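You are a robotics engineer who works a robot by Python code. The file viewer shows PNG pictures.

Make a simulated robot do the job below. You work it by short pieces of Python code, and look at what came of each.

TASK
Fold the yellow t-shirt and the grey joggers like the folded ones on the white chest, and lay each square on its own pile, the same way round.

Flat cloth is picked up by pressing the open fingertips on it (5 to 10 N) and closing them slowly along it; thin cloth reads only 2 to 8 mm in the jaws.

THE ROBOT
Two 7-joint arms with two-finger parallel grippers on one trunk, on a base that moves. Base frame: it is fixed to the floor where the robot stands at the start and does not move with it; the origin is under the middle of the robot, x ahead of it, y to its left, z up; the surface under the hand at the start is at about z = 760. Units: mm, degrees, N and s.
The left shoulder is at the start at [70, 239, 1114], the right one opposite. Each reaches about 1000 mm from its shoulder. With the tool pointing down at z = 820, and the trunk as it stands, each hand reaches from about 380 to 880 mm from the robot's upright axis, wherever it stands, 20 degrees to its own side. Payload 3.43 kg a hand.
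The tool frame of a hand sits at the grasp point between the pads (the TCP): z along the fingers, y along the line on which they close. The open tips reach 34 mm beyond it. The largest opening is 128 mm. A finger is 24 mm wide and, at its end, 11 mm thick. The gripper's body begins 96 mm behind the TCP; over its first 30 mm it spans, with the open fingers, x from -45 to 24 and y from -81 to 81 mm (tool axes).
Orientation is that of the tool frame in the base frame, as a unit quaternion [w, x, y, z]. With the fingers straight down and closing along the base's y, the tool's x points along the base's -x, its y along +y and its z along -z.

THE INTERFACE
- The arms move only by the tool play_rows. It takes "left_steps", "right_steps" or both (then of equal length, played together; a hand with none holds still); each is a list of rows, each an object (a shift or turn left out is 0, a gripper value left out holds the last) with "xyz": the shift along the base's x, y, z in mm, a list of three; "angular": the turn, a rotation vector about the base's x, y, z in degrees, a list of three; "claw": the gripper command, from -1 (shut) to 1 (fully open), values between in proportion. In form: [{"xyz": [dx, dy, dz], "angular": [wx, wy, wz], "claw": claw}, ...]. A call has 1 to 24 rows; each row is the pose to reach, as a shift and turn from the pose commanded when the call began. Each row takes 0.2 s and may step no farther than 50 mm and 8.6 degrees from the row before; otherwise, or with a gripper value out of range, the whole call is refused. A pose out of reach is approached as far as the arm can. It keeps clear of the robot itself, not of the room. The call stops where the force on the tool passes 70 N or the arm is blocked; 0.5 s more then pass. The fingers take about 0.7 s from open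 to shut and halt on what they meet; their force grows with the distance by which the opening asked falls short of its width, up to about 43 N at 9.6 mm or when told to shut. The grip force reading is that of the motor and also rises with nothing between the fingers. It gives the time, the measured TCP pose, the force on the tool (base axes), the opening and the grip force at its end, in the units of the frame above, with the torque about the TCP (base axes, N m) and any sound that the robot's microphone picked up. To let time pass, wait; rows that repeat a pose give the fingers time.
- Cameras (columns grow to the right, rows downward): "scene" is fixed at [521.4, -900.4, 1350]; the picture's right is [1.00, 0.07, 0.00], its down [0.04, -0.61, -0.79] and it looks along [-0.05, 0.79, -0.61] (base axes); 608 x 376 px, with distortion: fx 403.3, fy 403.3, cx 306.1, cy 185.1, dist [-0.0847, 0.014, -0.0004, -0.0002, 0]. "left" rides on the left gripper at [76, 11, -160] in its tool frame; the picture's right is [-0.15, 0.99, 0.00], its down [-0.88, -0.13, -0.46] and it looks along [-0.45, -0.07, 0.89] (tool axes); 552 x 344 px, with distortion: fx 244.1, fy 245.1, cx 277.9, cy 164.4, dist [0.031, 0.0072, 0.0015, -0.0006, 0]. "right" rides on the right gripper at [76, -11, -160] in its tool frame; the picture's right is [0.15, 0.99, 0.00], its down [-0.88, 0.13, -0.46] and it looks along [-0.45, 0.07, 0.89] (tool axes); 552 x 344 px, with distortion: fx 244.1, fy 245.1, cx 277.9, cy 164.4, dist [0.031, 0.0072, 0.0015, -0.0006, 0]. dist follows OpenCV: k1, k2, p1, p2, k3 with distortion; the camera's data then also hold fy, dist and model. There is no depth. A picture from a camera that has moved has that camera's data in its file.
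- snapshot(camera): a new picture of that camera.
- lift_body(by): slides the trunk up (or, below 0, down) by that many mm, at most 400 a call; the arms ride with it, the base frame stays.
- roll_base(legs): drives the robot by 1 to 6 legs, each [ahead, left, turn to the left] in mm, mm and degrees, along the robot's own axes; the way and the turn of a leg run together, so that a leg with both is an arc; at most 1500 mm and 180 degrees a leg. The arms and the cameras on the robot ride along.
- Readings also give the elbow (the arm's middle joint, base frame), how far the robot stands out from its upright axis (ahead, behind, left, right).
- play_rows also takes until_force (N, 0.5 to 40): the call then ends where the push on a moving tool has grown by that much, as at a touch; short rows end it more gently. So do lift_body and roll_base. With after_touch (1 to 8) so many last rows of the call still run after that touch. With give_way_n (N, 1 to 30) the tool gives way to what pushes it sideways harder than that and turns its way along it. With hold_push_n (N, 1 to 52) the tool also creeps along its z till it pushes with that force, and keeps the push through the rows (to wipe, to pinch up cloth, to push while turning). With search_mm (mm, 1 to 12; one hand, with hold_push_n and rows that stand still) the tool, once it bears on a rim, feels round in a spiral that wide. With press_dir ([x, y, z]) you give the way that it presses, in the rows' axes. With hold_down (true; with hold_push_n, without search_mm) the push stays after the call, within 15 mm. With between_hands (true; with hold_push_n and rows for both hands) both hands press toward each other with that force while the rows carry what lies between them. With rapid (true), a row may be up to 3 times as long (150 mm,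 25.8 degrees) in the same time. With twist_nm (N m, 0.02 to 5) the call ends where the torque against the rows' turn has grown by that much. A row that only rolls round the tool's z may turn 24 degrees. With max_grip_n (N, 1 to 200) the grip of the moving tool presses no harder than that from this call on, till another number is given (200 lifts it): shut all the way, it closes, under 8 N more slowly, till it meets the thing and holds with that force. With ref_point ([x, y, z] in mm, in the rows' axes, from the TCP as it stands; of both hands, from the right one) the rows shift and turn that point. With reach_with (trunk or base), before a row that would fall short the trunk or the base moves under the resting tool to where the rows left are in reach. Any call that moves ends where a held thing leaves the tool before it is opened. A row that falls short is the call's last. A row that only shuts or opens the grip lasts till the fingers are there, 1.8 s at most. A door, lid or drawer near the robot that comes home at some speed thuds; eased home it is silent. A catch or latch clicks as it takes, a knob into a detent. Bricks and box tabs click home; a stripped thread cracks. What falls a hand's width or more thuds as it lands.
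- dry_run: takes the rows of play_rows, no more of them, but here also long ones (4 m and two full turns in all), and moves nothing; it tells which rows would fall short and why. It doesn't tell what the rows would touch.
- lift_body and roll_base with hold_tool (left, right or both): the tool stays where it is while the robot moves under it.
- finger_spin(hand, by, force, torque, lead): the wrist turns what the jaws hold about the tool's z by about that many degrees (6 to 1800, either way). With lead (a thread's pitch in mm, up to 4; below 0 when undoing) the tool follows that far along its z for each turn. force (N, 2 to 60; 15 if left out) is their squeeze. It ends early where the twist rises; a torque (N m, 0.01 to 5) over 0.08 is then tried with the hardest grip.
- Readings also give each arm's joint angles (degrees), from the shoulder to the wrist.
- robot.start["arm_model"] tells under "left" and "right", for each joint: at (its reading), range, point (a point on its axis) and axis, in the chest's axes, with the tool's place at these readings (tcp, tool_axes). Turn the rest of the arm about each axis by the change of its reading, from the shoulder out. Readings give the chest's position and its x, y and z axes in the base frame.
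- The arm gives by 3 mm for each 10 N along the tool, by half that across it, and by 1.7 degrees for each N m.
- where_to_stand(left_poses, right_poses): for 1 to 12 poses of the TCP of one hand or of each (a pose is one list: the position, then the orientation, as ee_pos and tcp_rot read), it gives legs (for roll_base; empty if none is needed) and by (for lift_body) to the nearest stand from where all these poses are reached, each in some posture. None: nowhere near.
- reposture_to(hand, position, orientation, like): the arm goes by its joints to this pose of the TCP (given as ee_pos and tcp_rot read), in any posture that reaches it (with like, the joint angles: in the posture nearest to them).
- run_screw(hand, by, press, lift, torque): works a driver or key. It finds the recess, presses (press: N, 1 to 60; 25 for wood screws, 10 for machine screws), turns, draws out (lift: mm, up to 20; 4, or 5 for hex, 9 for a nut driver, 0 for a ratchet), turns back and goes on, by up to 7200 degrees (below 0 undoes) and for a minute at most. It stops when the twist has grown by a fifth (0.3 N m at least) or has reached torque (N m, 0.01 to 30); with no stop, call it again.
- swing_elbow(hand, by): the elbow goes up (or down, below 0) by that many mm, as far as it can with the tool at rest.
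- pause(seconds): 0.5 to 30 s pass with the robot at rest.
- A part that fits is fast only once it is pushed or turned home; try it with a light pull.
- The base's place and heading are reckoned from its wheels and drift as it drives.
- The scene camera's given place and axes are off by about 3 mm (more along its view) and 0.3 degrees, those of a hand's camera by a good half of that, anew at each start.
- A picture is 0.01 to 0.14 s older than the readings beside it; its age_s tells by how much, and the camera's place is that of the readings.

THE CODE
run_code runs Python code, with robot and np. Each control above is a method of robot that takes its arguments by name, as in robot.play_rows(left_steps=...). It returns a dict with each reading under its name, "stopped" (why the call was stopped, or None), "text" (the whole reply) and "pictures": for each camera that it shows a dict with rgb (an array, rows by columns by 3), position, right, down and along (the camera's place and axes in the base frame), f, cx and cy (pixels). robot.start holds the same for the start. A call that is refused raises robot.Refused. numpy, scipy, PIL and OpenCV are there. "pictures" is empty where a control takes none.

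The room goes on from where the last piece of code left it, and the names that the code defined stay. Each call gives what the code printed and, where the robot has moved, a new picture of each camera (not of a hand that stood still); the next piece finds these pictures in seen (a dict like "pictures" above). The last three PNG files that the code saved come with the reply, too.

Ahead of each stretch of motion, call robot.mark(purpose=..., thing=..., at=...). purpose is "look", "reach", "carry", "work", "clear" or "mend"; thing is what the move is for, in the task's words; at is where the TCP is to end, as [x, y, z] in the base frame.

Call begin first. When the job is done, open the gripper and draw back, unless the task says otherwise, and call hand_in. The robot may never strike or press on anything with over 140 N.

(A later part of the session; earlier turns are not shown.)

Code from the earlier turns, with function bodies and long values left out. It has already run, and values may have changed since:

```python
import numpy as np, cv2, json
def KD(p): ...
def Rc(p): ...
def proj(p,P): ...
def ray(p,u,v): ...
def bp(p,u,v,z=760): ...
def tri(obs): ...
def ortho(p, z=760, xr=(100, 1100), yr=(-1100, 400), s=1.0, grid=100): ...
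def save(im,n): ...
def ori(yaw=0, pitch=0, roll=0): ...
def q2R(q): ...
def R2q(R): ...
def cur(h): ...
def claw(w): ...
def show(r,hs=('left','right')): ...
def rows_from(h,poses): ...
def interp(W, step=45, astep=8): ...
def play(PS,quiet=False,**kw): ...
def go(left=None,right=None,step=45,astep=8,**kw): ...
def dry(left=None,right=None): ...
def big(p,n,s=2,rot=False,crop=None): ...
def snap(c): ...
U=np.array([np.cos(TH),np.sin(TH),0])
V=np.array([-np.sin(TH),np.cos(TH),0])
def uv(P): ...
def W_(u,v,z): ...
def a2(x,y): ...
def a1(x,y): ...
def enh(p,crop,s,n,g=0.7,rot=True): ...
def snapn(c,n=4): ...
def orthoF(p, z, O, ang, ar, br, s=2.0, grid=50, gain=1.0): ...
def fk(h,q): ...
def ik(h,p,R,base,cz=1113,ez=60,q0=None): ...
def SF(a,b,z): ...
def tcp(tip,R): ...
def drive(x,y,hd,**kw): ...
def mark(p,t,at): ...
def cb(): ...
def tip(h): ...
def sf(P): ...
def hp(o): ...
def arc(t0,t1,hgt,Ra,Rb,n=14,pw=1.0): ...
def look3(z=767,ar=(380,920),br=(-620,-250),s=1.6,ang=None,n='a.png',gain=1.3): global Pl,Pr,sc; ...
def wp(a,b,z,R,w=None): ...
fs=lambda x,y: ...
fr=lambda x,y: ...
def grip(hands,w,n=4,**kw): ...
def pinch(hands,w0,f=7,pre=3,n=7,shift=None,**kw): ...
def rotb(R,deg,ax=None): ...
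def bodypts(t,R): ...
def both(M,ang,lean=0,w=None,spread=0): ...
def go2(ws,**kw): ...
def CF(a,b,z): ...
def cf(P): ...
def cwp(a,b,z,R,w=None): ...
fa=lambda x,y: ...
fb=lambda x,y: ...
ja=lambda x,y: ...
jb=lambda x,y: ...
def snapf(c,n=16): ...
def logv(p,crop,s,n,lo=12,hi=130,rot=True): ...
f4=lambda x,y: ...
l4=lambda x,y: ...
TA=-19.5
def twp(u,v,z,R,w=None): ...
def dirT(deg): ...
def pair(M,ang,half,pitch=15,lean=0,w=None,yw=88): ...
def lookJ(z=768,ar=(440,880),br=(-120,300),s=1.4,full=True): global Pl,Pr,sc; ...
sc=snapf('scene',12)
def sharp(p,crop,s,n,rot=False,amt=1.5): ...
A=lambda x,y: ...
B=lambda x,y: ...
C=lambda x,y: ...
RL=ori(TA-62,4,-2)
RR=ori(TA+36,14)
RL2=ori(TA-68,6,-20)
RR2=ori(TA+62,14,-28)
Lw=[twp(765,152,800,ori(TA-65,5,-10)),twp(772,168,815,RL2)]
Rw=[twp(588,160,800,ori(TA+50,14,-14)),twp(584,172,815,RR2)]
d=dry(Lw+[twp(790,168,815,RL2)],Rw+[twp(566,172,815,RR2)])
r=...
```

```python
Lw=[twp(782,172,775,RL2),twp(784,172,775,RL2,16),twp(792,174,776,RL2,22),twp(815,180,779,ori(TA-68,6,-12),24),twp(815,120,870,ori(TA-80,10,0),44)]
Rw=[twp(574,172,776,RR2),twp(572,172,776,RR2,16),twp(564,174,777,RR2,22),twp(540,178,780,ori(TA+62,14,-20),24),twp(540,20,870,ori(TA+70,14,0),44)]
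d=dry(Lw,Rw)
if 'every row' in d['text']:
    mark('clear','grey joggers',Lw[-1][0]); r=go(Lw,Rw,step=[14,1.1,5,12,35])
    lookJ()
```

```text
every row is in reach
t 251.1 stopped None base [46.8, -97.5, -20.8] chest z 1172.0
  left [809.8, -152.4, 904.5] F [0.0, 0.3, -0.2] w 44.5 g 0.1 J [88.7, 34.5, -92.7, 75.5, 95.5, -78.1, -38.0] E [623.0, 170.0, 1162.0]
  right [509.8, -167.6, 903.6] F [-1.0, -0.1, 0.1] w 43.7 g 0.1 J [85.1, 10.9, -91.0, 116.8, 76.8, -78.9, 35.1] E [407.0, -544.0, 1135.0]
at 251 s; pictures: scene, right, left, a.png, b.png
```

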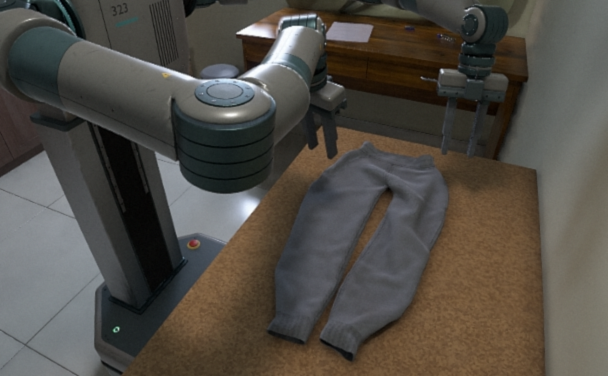

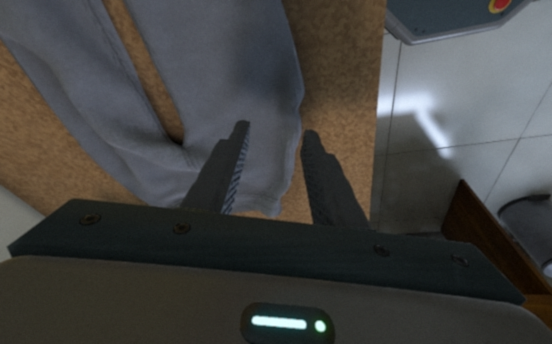

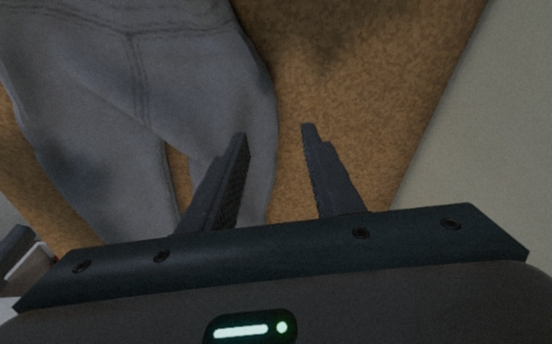

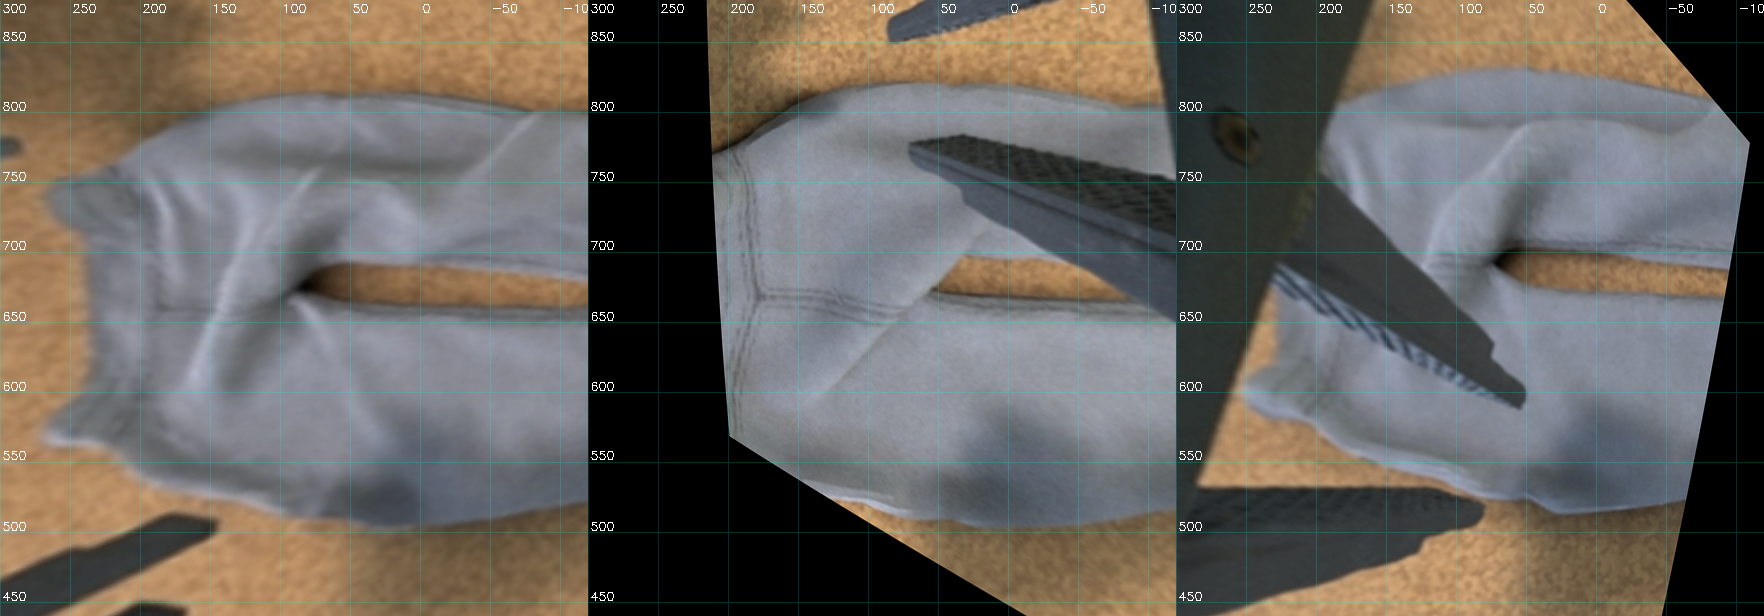

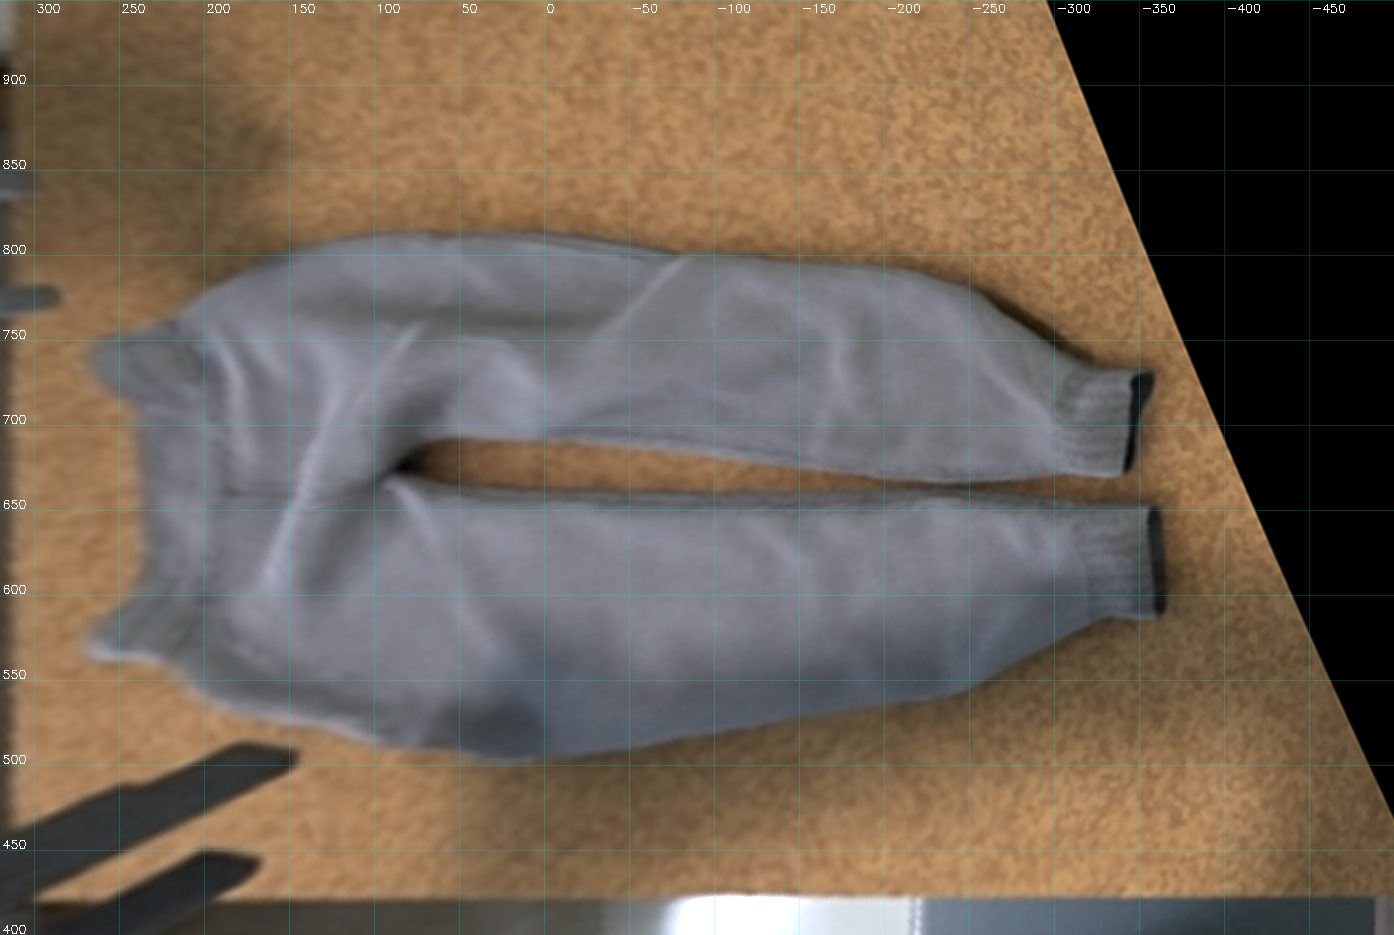

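```python
RL=ori(TA-95,8,-3); RR=ori(TA+95,8,-3)
Lw=[twp(797,-45,820,RL,38),twp(797,-45,770,RL,38)]; Rw=[twp(546,-150,820,RR,38),twp(546,-150,770,RR,38)]
d=dry(Lw,Rw)
if 'every row' in d['text']:
    mark('reach','grey joggers',Lw[-1][0]); r=go(Lw,Rw,step=[35,18])
    r=pinch(('left','right'),38,f=6,n=3,pre=2,shift={'left':-U*11,'right':U*11})
    print(uv(tip('left')).round(),uv(tip('right')).round())
    lookJ(br=(-300,120),full=False)
```

```text
every row is in reach
t 254.2 stopped None base [46.8, -97.5, -20.8] chest z 1171.7
  left [740.2, -304.8, 803.5] F [0.8, 0.0, -0.7] w 37.0 g 0.0 J [81.5, 14.0, -95.8, 61.9, 94.2, -75.8, -46.8] E [615.0, 19.0, 1106.0]
  right [461.0, -328.4, 803.6] F [-0.3, -0.1, 0.2] w 37.5 g 0.1 J [80.0, 31.2, -101.1, 123.0, 70.7, -73.3, -1.6] E [309.0, -662.0, 1100.0]
t 255.7 stopped None base [46.8, -97.4, -20.8] chest z 1171.8
  left [731.8, -301.7, 799.4] F [5.1, -0.8, 5.6] w 3.6 g 41.2 J [81.0, 15.1, -95.9, 64.7, 93.2, -75.0, -44.9] E [616.0, 27.0, 1103.0]
  right [470.8, -332.3, 799.4] F [-3.4, 1.0, 5.4] w 5.0 g 9.5 J [79.8, 31.1, -100.9, 120.7, 71.6, -72.6, -3.9] E [309.0, -661.0, 1098.0]
[788. -45. 766.] [ 556. -151.  766.]
at 256 s; pictures: scene, right, left, a.png
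```

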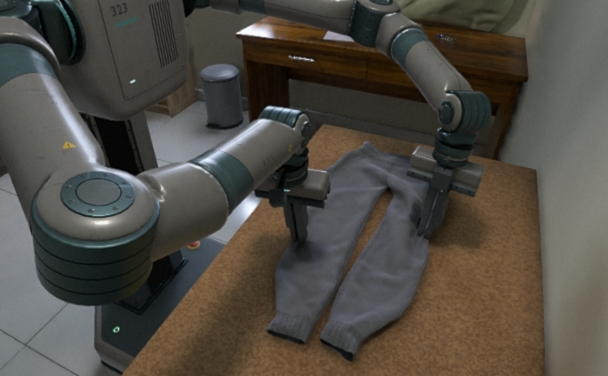

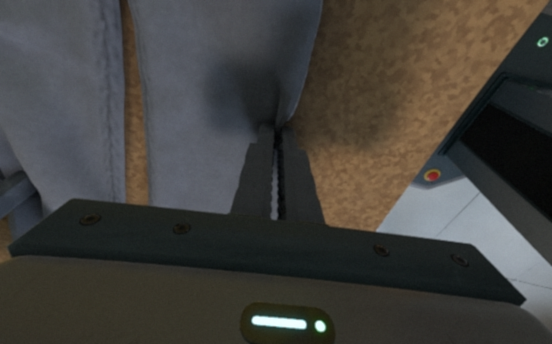

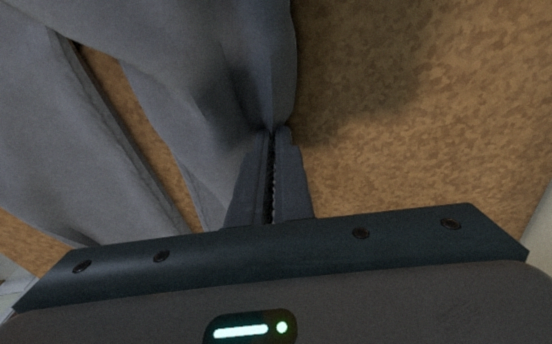

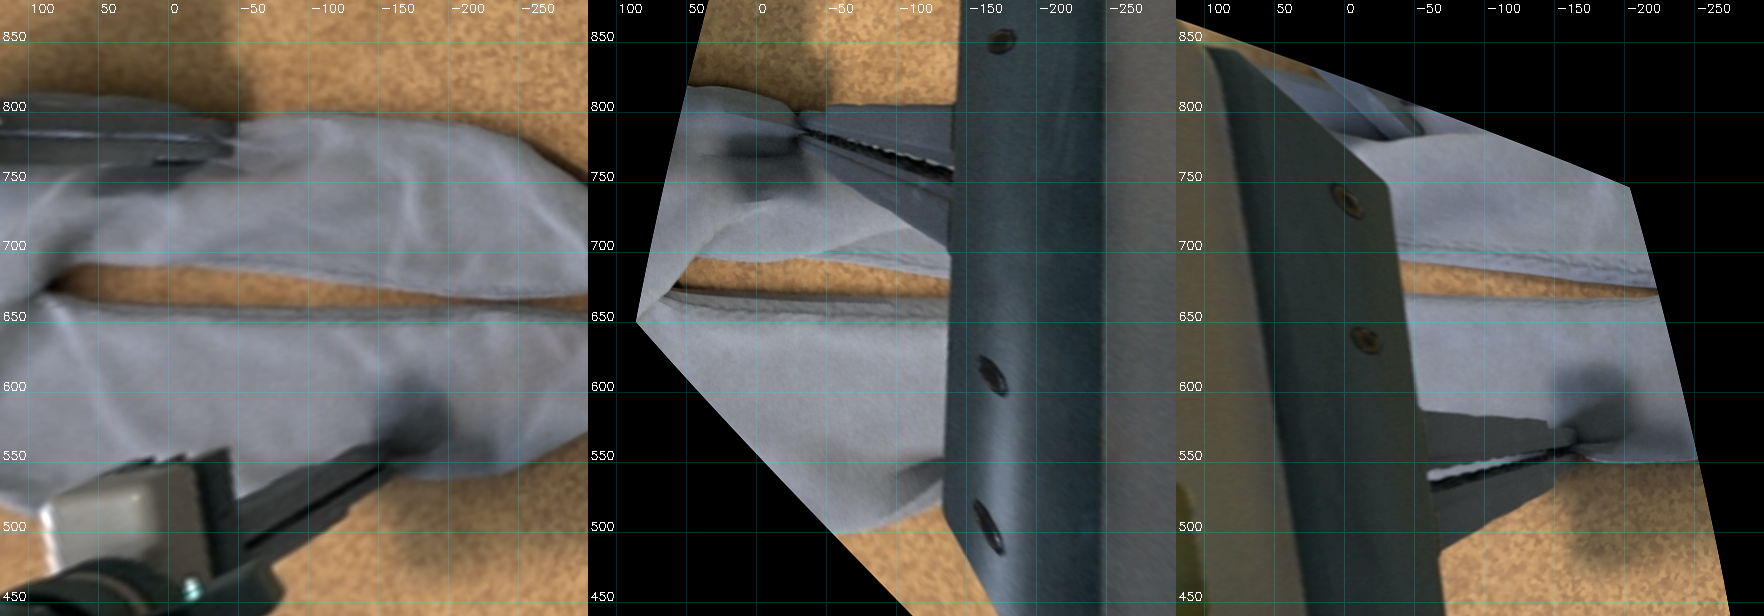

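```python
RL2=ori(TA-88,12,-8); RR2=ori(TA+88,8,-14)
Lw=[twp(805,-50,795,RL),twp(838,-56,792,RL2)]; Rw=[twp(545,-153,792,RR),twp(518,-155,788,RR2)]
d=dry(Lw,Rw)
if 'every row' in d['text']:
    mark('work','grey joggers',Lw[-1][0]); r=go(Lw,Rw,step=12)
    lookJ(br=(-300,220),s=1.15)
```

```text
every row is in reach
t 258.3 stopped None base [46.8, -97.5, -20.8] chest z 1171.7
  left [776.1, -327.0, 820.7] F [1.0, 0.3, -0.1] w 3.4 g 40.7 J [80.7, 6.2, -90.3, 39.5, 99.6, -81.8, -56.2] E [600.0, -37.0, 1103.0]
  right [428.9, -320.0, 818.8] F [0.2, -0.7, 0.2] w 4.8 g 9.1 J [78.1, 30.7, -102.0, 136.5, 53.3, -82.6, 21.0] E [309.0, -659.0, 1086.0]
at 258 s; pictures: scene, right, left, a.png, b.png
```

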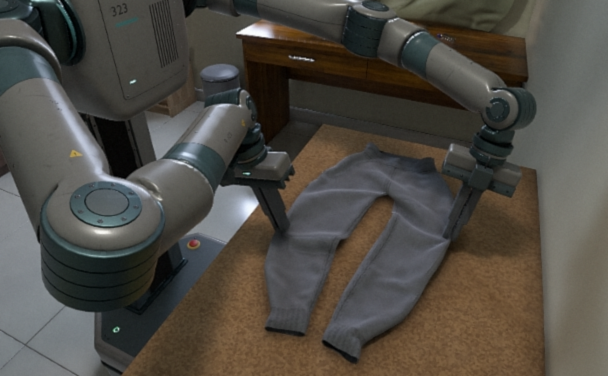

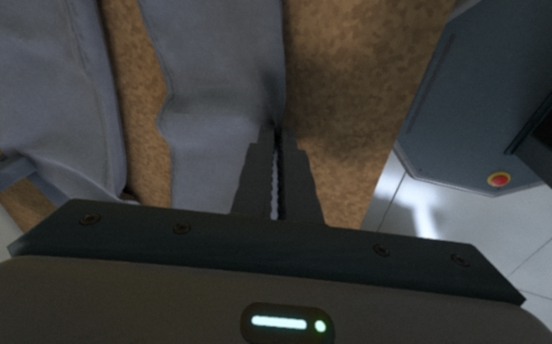

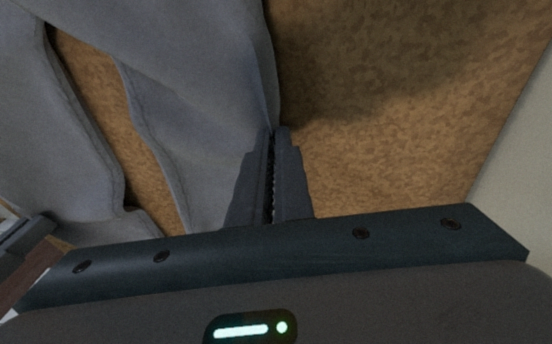

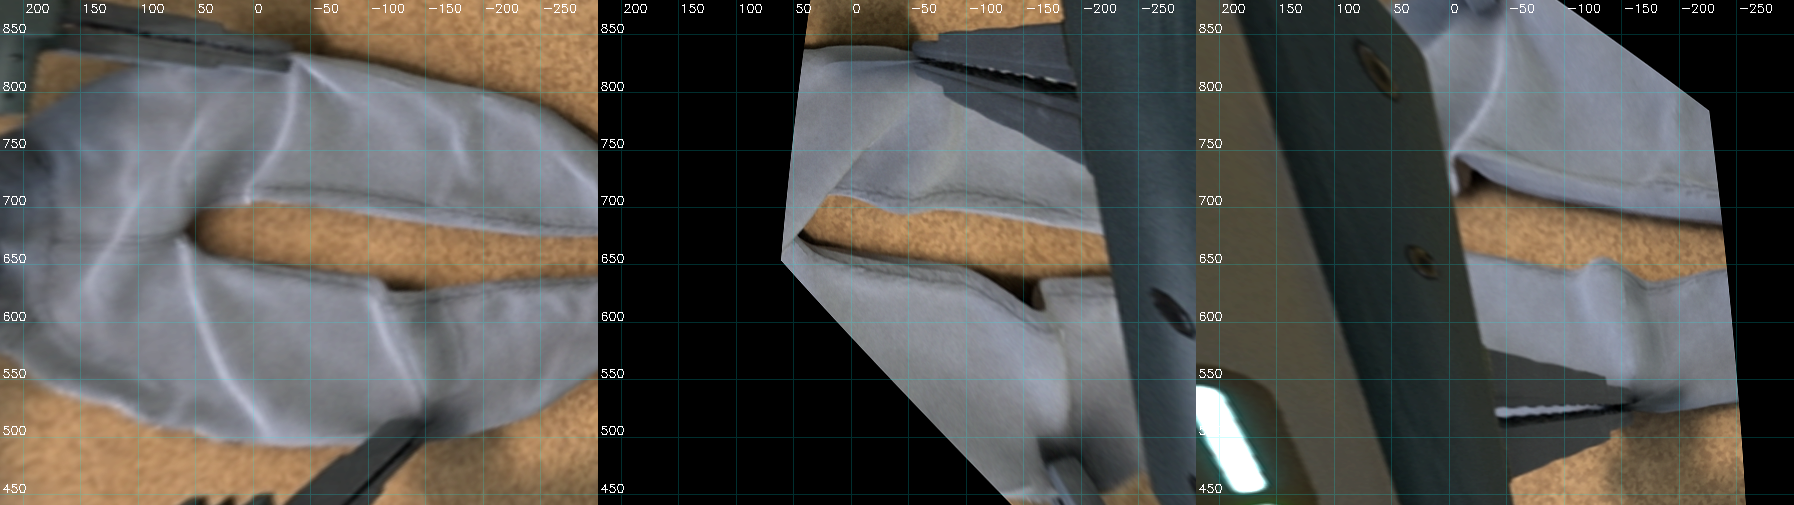

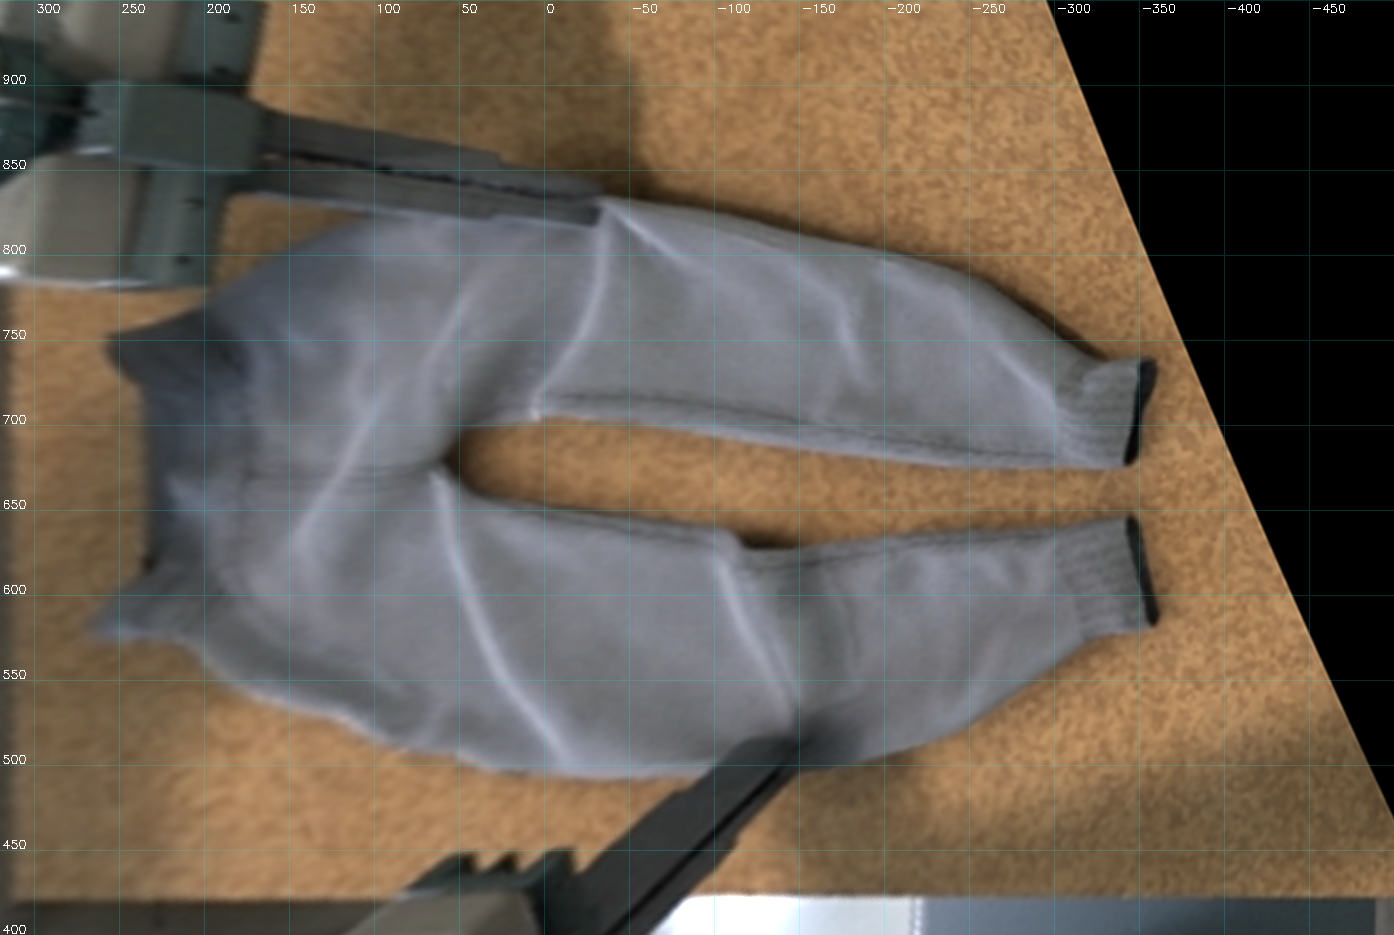

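```python
RL3=ori(TA-72,8,-3); RR3=ori(TA+100,6,-3)
Lw=[twp(838,-56,774,RL2),twp(840,-56,775,RL2,20),twp(848,-56,785,RL2,30),twp(845,-40,840,RL2,38),twp(810,95,850,RL3,38)]
Rw=[twp(518,-155,774,RR2),twp(516,-155,775,RR2,20),twp(506,-155,785,RR2,30),twp(510,-180,835,RR,38),twp(595,-335,820,RR3,38)]
d=dry(Lw,Rw)
if 'every row' in d['text']:
    mark('reach','grey joggers cuff',Rw[-1][0]); r=go(Lw,Rw,step=[10,1.2,8,30,40])
    sc=snapn('scene');Pl=snapn('left');Pr=snapn('right')
    save(np.hstack([orthoF(Pl,768,(0,0),TA,(500,900),(-60,260),1.9,gain=1.6),orthoF(Pr,767,(0,0),TA,(450,850),(-420,-100),1.9,gain=1.6)]),'a.png')
    save(orthoF(sc,768,(0,0),TA,(400,950),(-500,320),1.7,gain=1.5),'b.png')
```

```text
every row is in reach
t 261.5 stopped None base [46.8, -97.4, -20.8] chest z 1171.9
  left [796.6, -175.9, 883.8] F [0.3, -0.2, -0.1] w 37.5 g 0.1 J [87.4, 31.0, -93.6, 73.3, 95.8, -78.7, -29.2] E [626.0, 144.0, 1153.0]
  right [446.0, -517.8, 853.1] F [-0.5, 0.4, 0.2] w 38.1 g 0.0 J [86.9, 53.9, -99.8, 119.3, 83.2, -73.5, -35.3] E [170.0, -751.1, 1152.0]
at 262 s; pictures: scene, right, left, a.png, b.png
```

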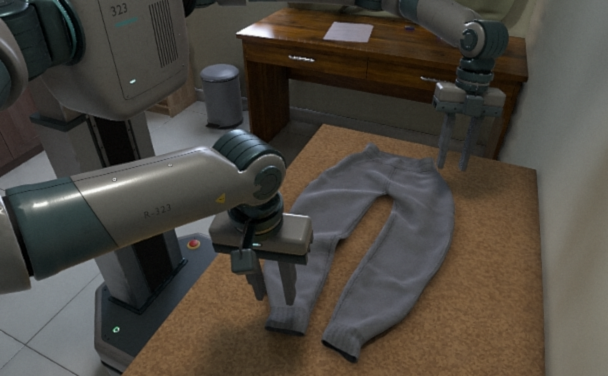

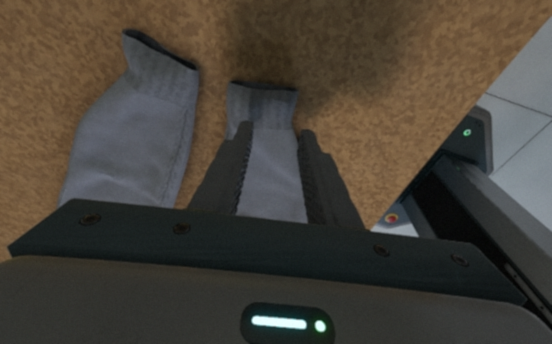

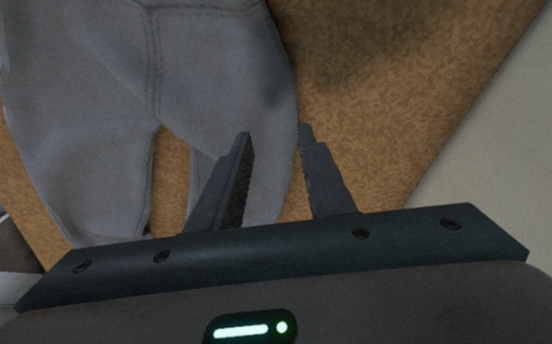

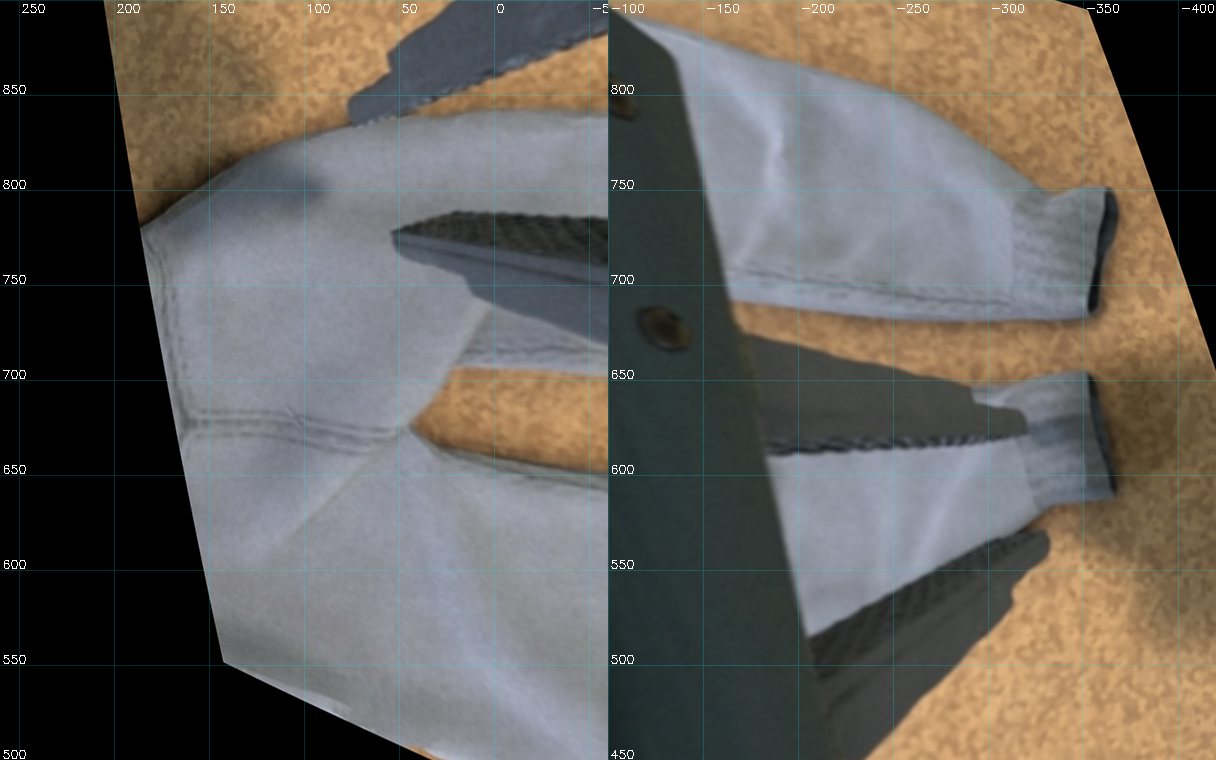

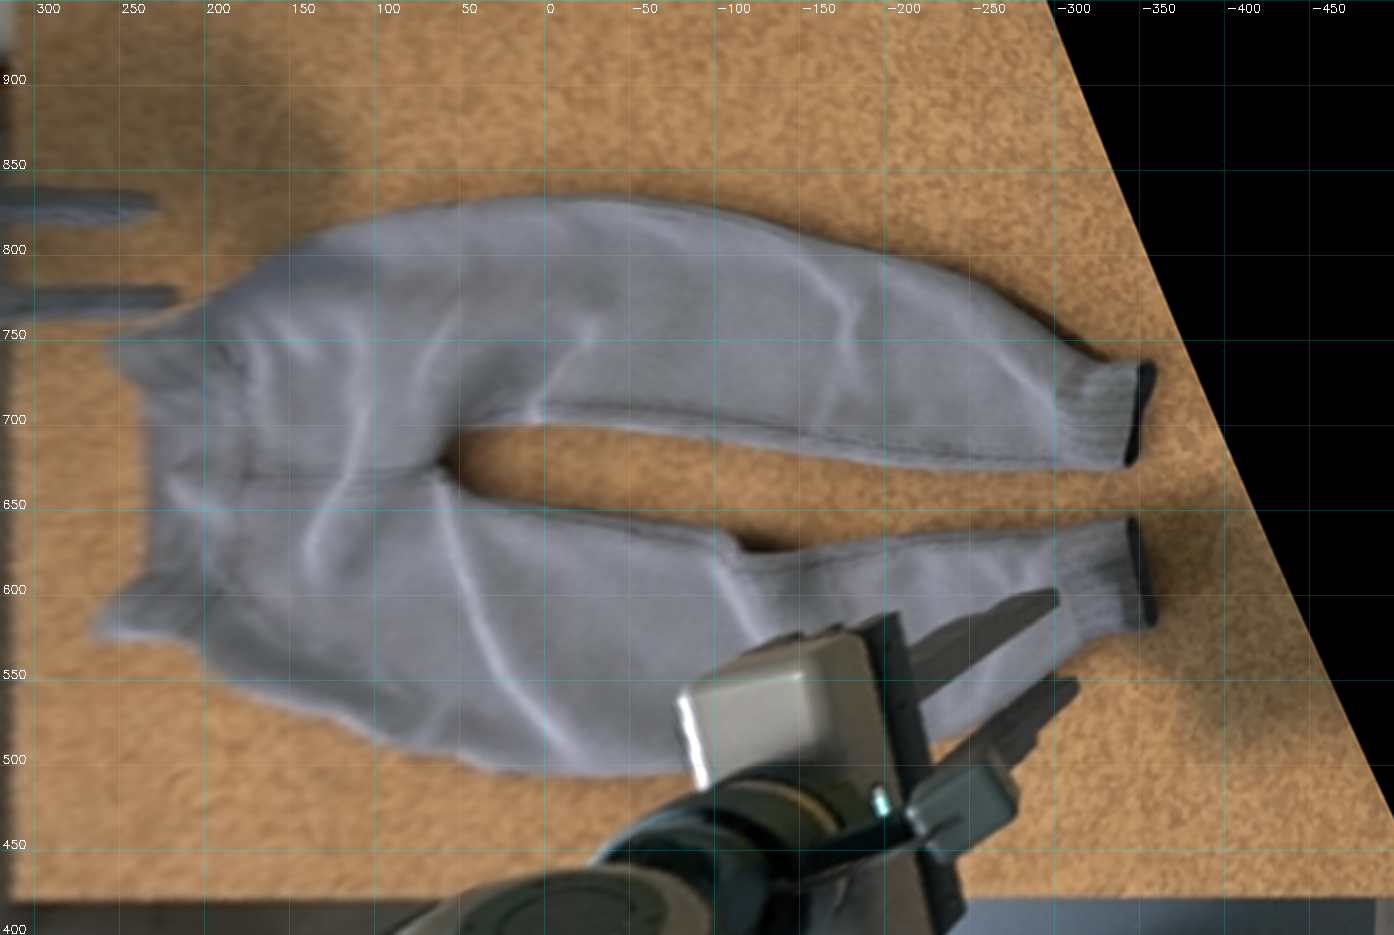

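```python
RR=ori(TA+100,6,3)
r=go(None,[twp(637,-338,800,RR,38),twp(637,-338,769,RR,38)],step=[30,16])
r=pinch(('right',),38,f=5,n=3,pre=2,shift={'right':-U*8})
if r['right_grip_width']>1.5:
    R2=ori(TA+87,10,3)
    mark('work','grey joggers cuff',twp(585,-362,775,R2)[0])
    r=go(None,[twp(622,-343,795,RR),twp(586,-360,790,R2),twp(582,-364,772,R2)],step=13)
    sc=snapn('scene'); save(orthoF(sc,768,(0,0),TA,(400,950),(-500,320),1.7,gain=1.5),'b.png')
```

```text
t 262.9 stopped None base [46.8, -97.5, -20.8] chest z 1170.2
  right [489.6, -534.6, 802.9] F [-0.7, 0.1, 0.1] w 38.1 g 0.1 J [84.0, 46.8, -102.0, 103.7, 88.4, -73.1, -44.9] E [217.0, -729.0, 1131.0]
t 264.4 stopped None base [46.8, -97.5, -20.8] chest z 1170.2
  right [483.1, -532.4, 799.1] F [1.6, -1.2, 3.6] w 5.0 g 7.0 J [83.5, 47.4, -102.0, 104.9, 87.5, -72.7, -44.1] E [213.0, -731.0, 1129.0]
t 266.8 stopped None base [46.8, -97.4, -20.8] chest z 1171.8
  right [425.0, -542.9, 803.6] F [-0.6, 0.6, 0.6] w 5.0 g 5.9 J [82.2, 57.4, -101.7, 114.4, 86.2, -68.1, -32.3] E [142.0, -758.0, 1131.0]
at 267 s; pictures: scene, right, b.png
```

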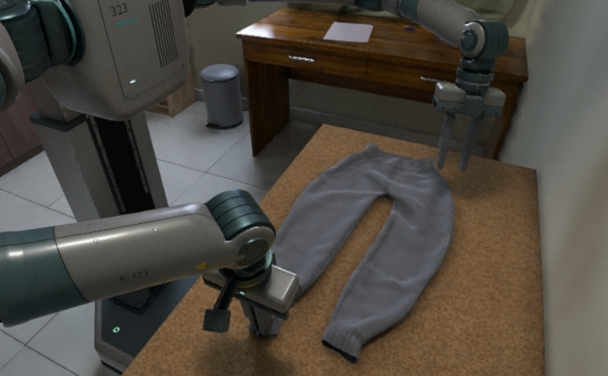

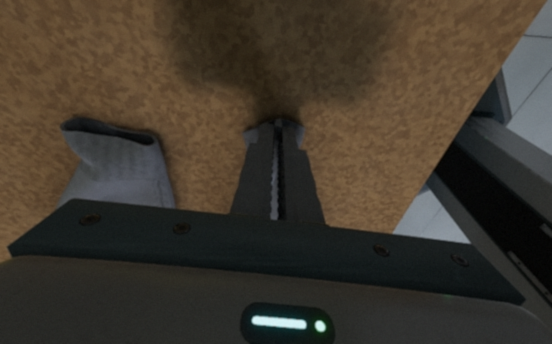

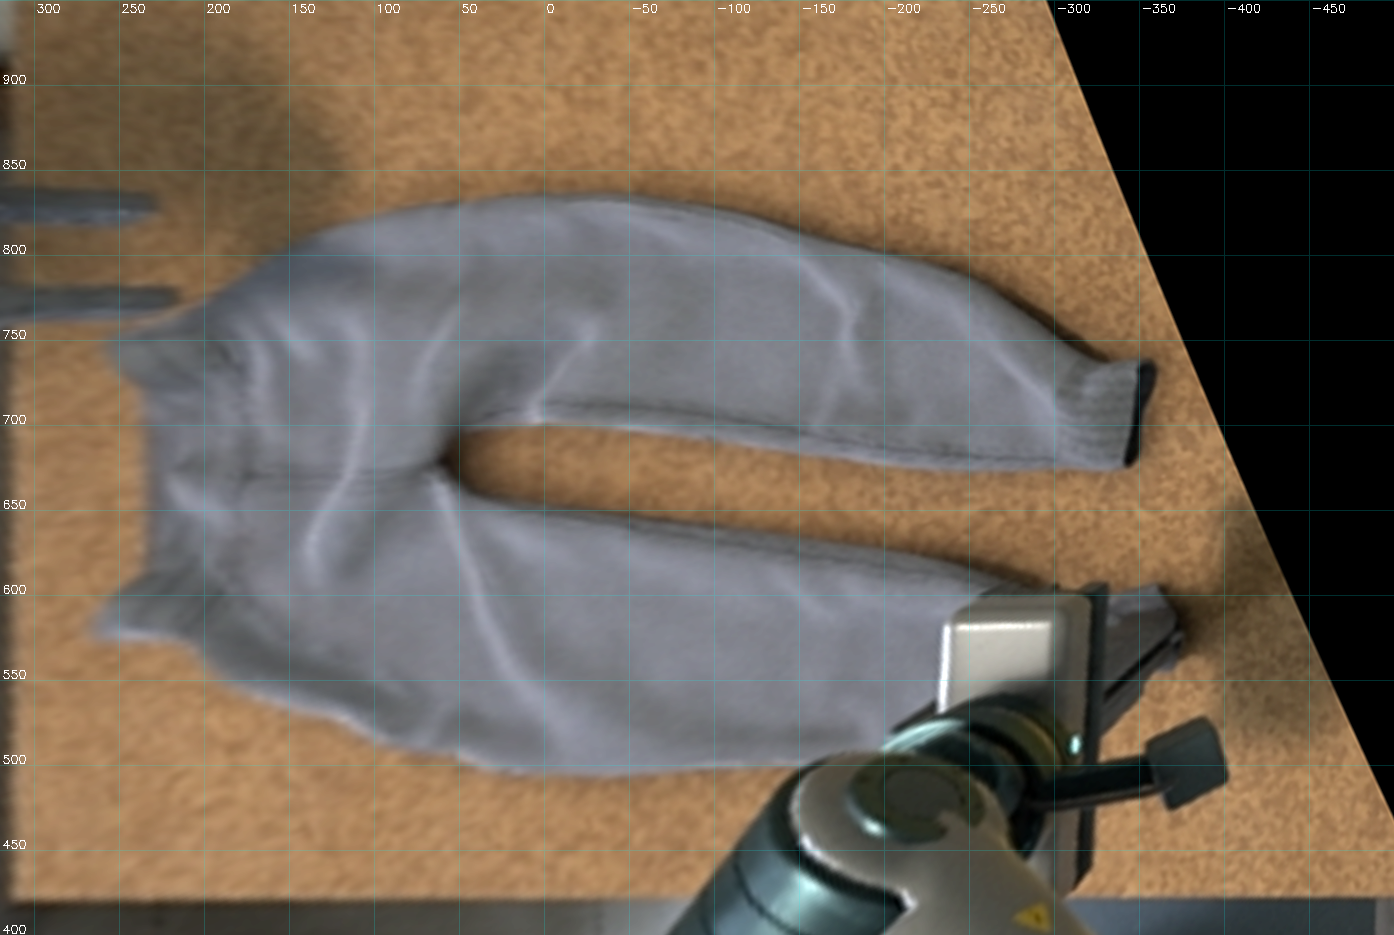

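```python
RL=ori(TA-70,6,-4); RR=ori(TA+72,6,4)
pl,Rl=cur('left')
Lw=[(pl,Rl,None),(pl,Rl,None),twp(807,116,815,RL,42),twp(807,116,770,RL,42)]
Rw=[twp(582,-364,774,R2,26),twp(590,-355,815,R2,42),twp(787,-240,815,RR,42),twp(787,-240,770,RR,42)]
d=dry(Lw,Rw)
if 'every row' in d['text']:
    mark('reach','grey joggers',Rw[-1][0]); r=go(Lw,Rw,step=[1.1,22,40,16])
    r=pinch(('left','right'),42,f=7,n=4,pre=2,shift={'left':-dirT(20)*13,'right':-dirT(-18)*13})
    print(uv(tip('left')).round(),uv(tip('right')).round())
    sc=snapn('scene'); save(orthoF(sc,768,(0,0),TA,(400,950),(-500,320),1.7,gain=1.5),'b.png')
```

```text
every row is in reach
t 271.4 stopped None base [46.8, -97.4, -20.8] chest z 1171.8
  left [802.5, -156.7, 803.6] F [0.6, 0.9, 0.7] w 40.6 g 0.0 J [81.9, 30.3, -96.2, 69.1, 93.5, -74.3, -30.8] E [623.0, 140.0, 1114.0]
  right [661.8, -493.1, 803.4] F [-0.3, -0.1, 0.2] w 42.0 g 0.1 J [82.7, 25.1, -98.1, 70.5, 93.8, -73.8, -29.4] E [344.0, -630.0, 1117.0]
t 273.3 stopped None base [46.9, -97.5, -20.8] chest z 1171.9
  left [791.6, -157.0, 798.9] F [4.2, 0.8, 6.2] w 4.5 g 43.2 J [81.4, 31.2, -96.3, 72.1, 92.1, -73.4, -28.4] E [622.0, 147.0, 1111.0]
  right [653.0, -486.4, 798.7] F [3.0, -3.5, 7.4] w 4.8 g 12.3 J [82.3, 25.9, -98.2, 73.4, 92.5, -73.1, -27.0] E [340.0, -635.0, 1114.0]
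[798. 112. 765.] [ 777. -237.  765.]
at 273 s; pictures: scene, right, left, b.png
```

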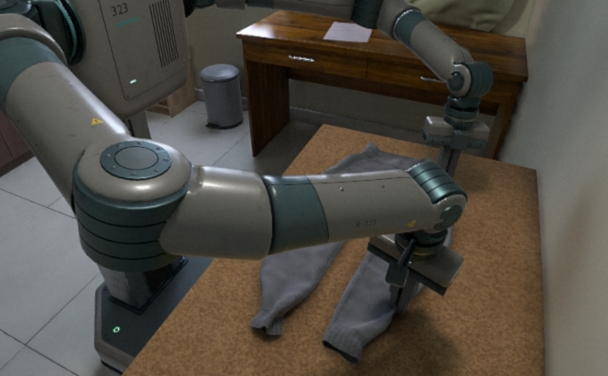

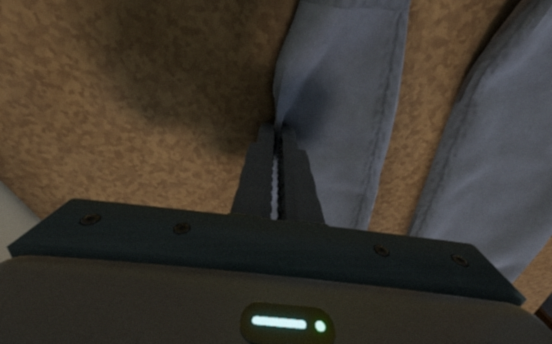

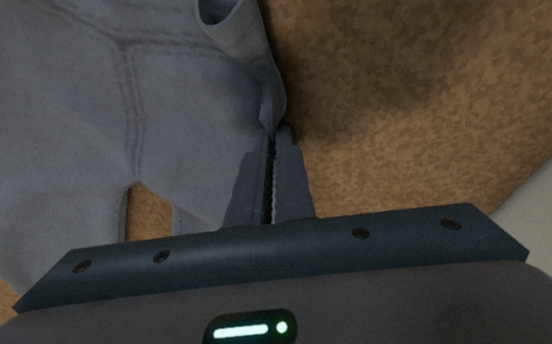

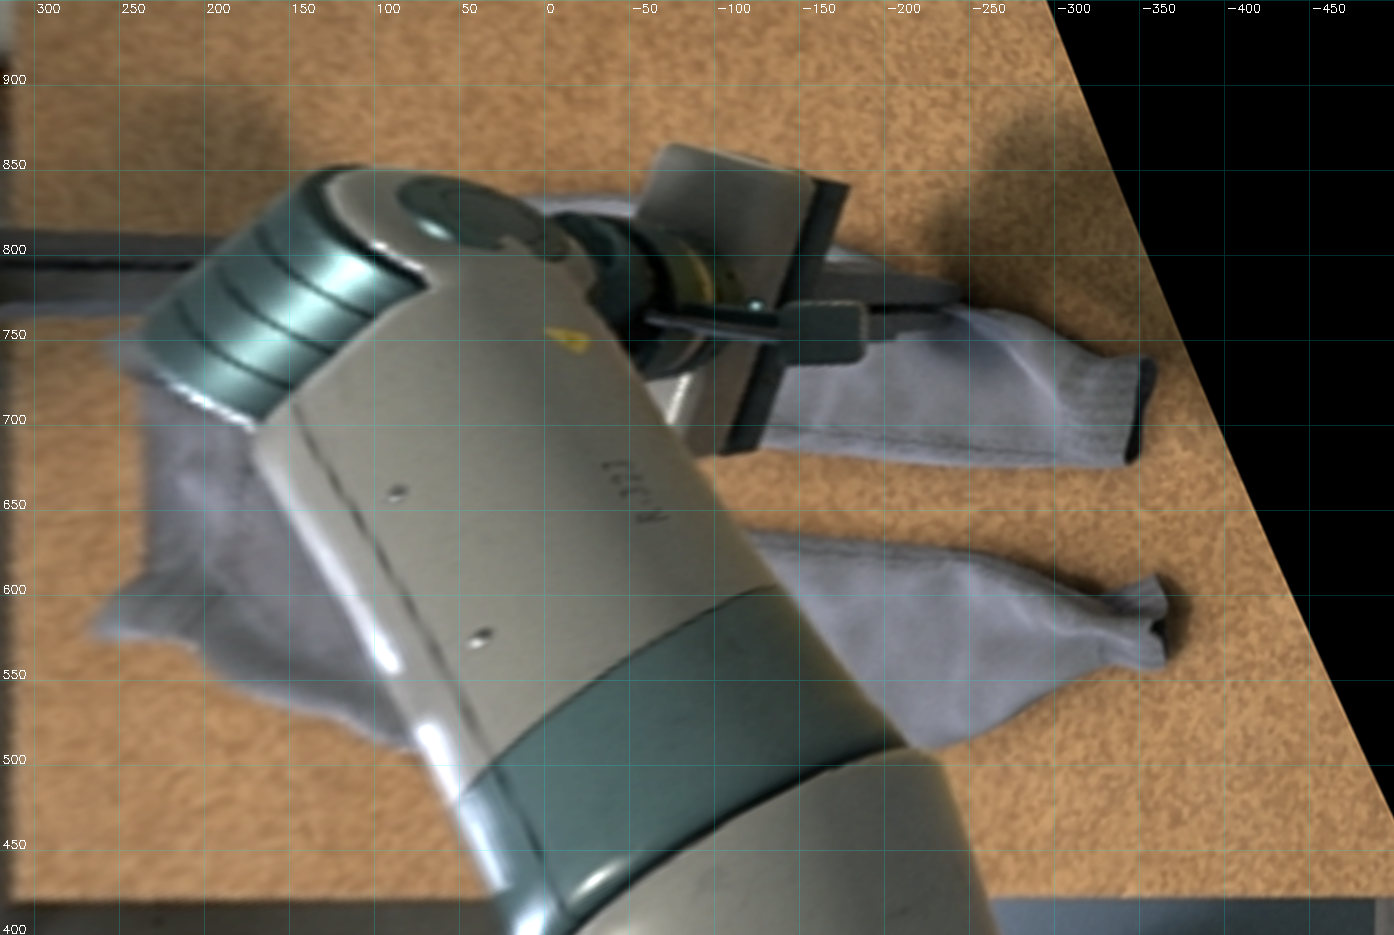

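```python
RLe=rotb(ori(TA-106,10),-22,V); RRe=rotb(ori(TA+100,10),-22,V)
LA=arc(tip('left'),W_(572,110,800),92,RL,RLe,n=18); RA=arc(tip('right'),W_(556,-244,795),95,RR,RRe,n=18)
d=dry(LA,RA)
if 'every row' in d['text']:
    mark('work','grey joggers',LA[-1][0]); r=play({'left':LA,'right':RA})
    lookJ(z=772,ar=(440,780),br=(-420,300),s=.85)
```

```text
every row is in reach
t 277.5 stopped None base [46.8, -97.5, -20.8] chest z 1171.6
  left [565.0, -77.8, 828.8] F [-1.5, -1.2, 0.5] w 4.2 g 43.2 J [80.4, 53.8, -103.3, 137.6, 50.9, -70.8, -15.3] E [571.0, 309.0, 1118.0]
  right [427.4, -415.9, 823.3] F [-0.5, -0.5, 1.5] w 4.5 g 11.5 J [80.6, 47.8, -105.4, 138.2, 47.9, -71.4, -5.1] E [207.0, -732.0, 1113.0]
at 281 s; pictures: scene, right, left, a.png, b.png
```

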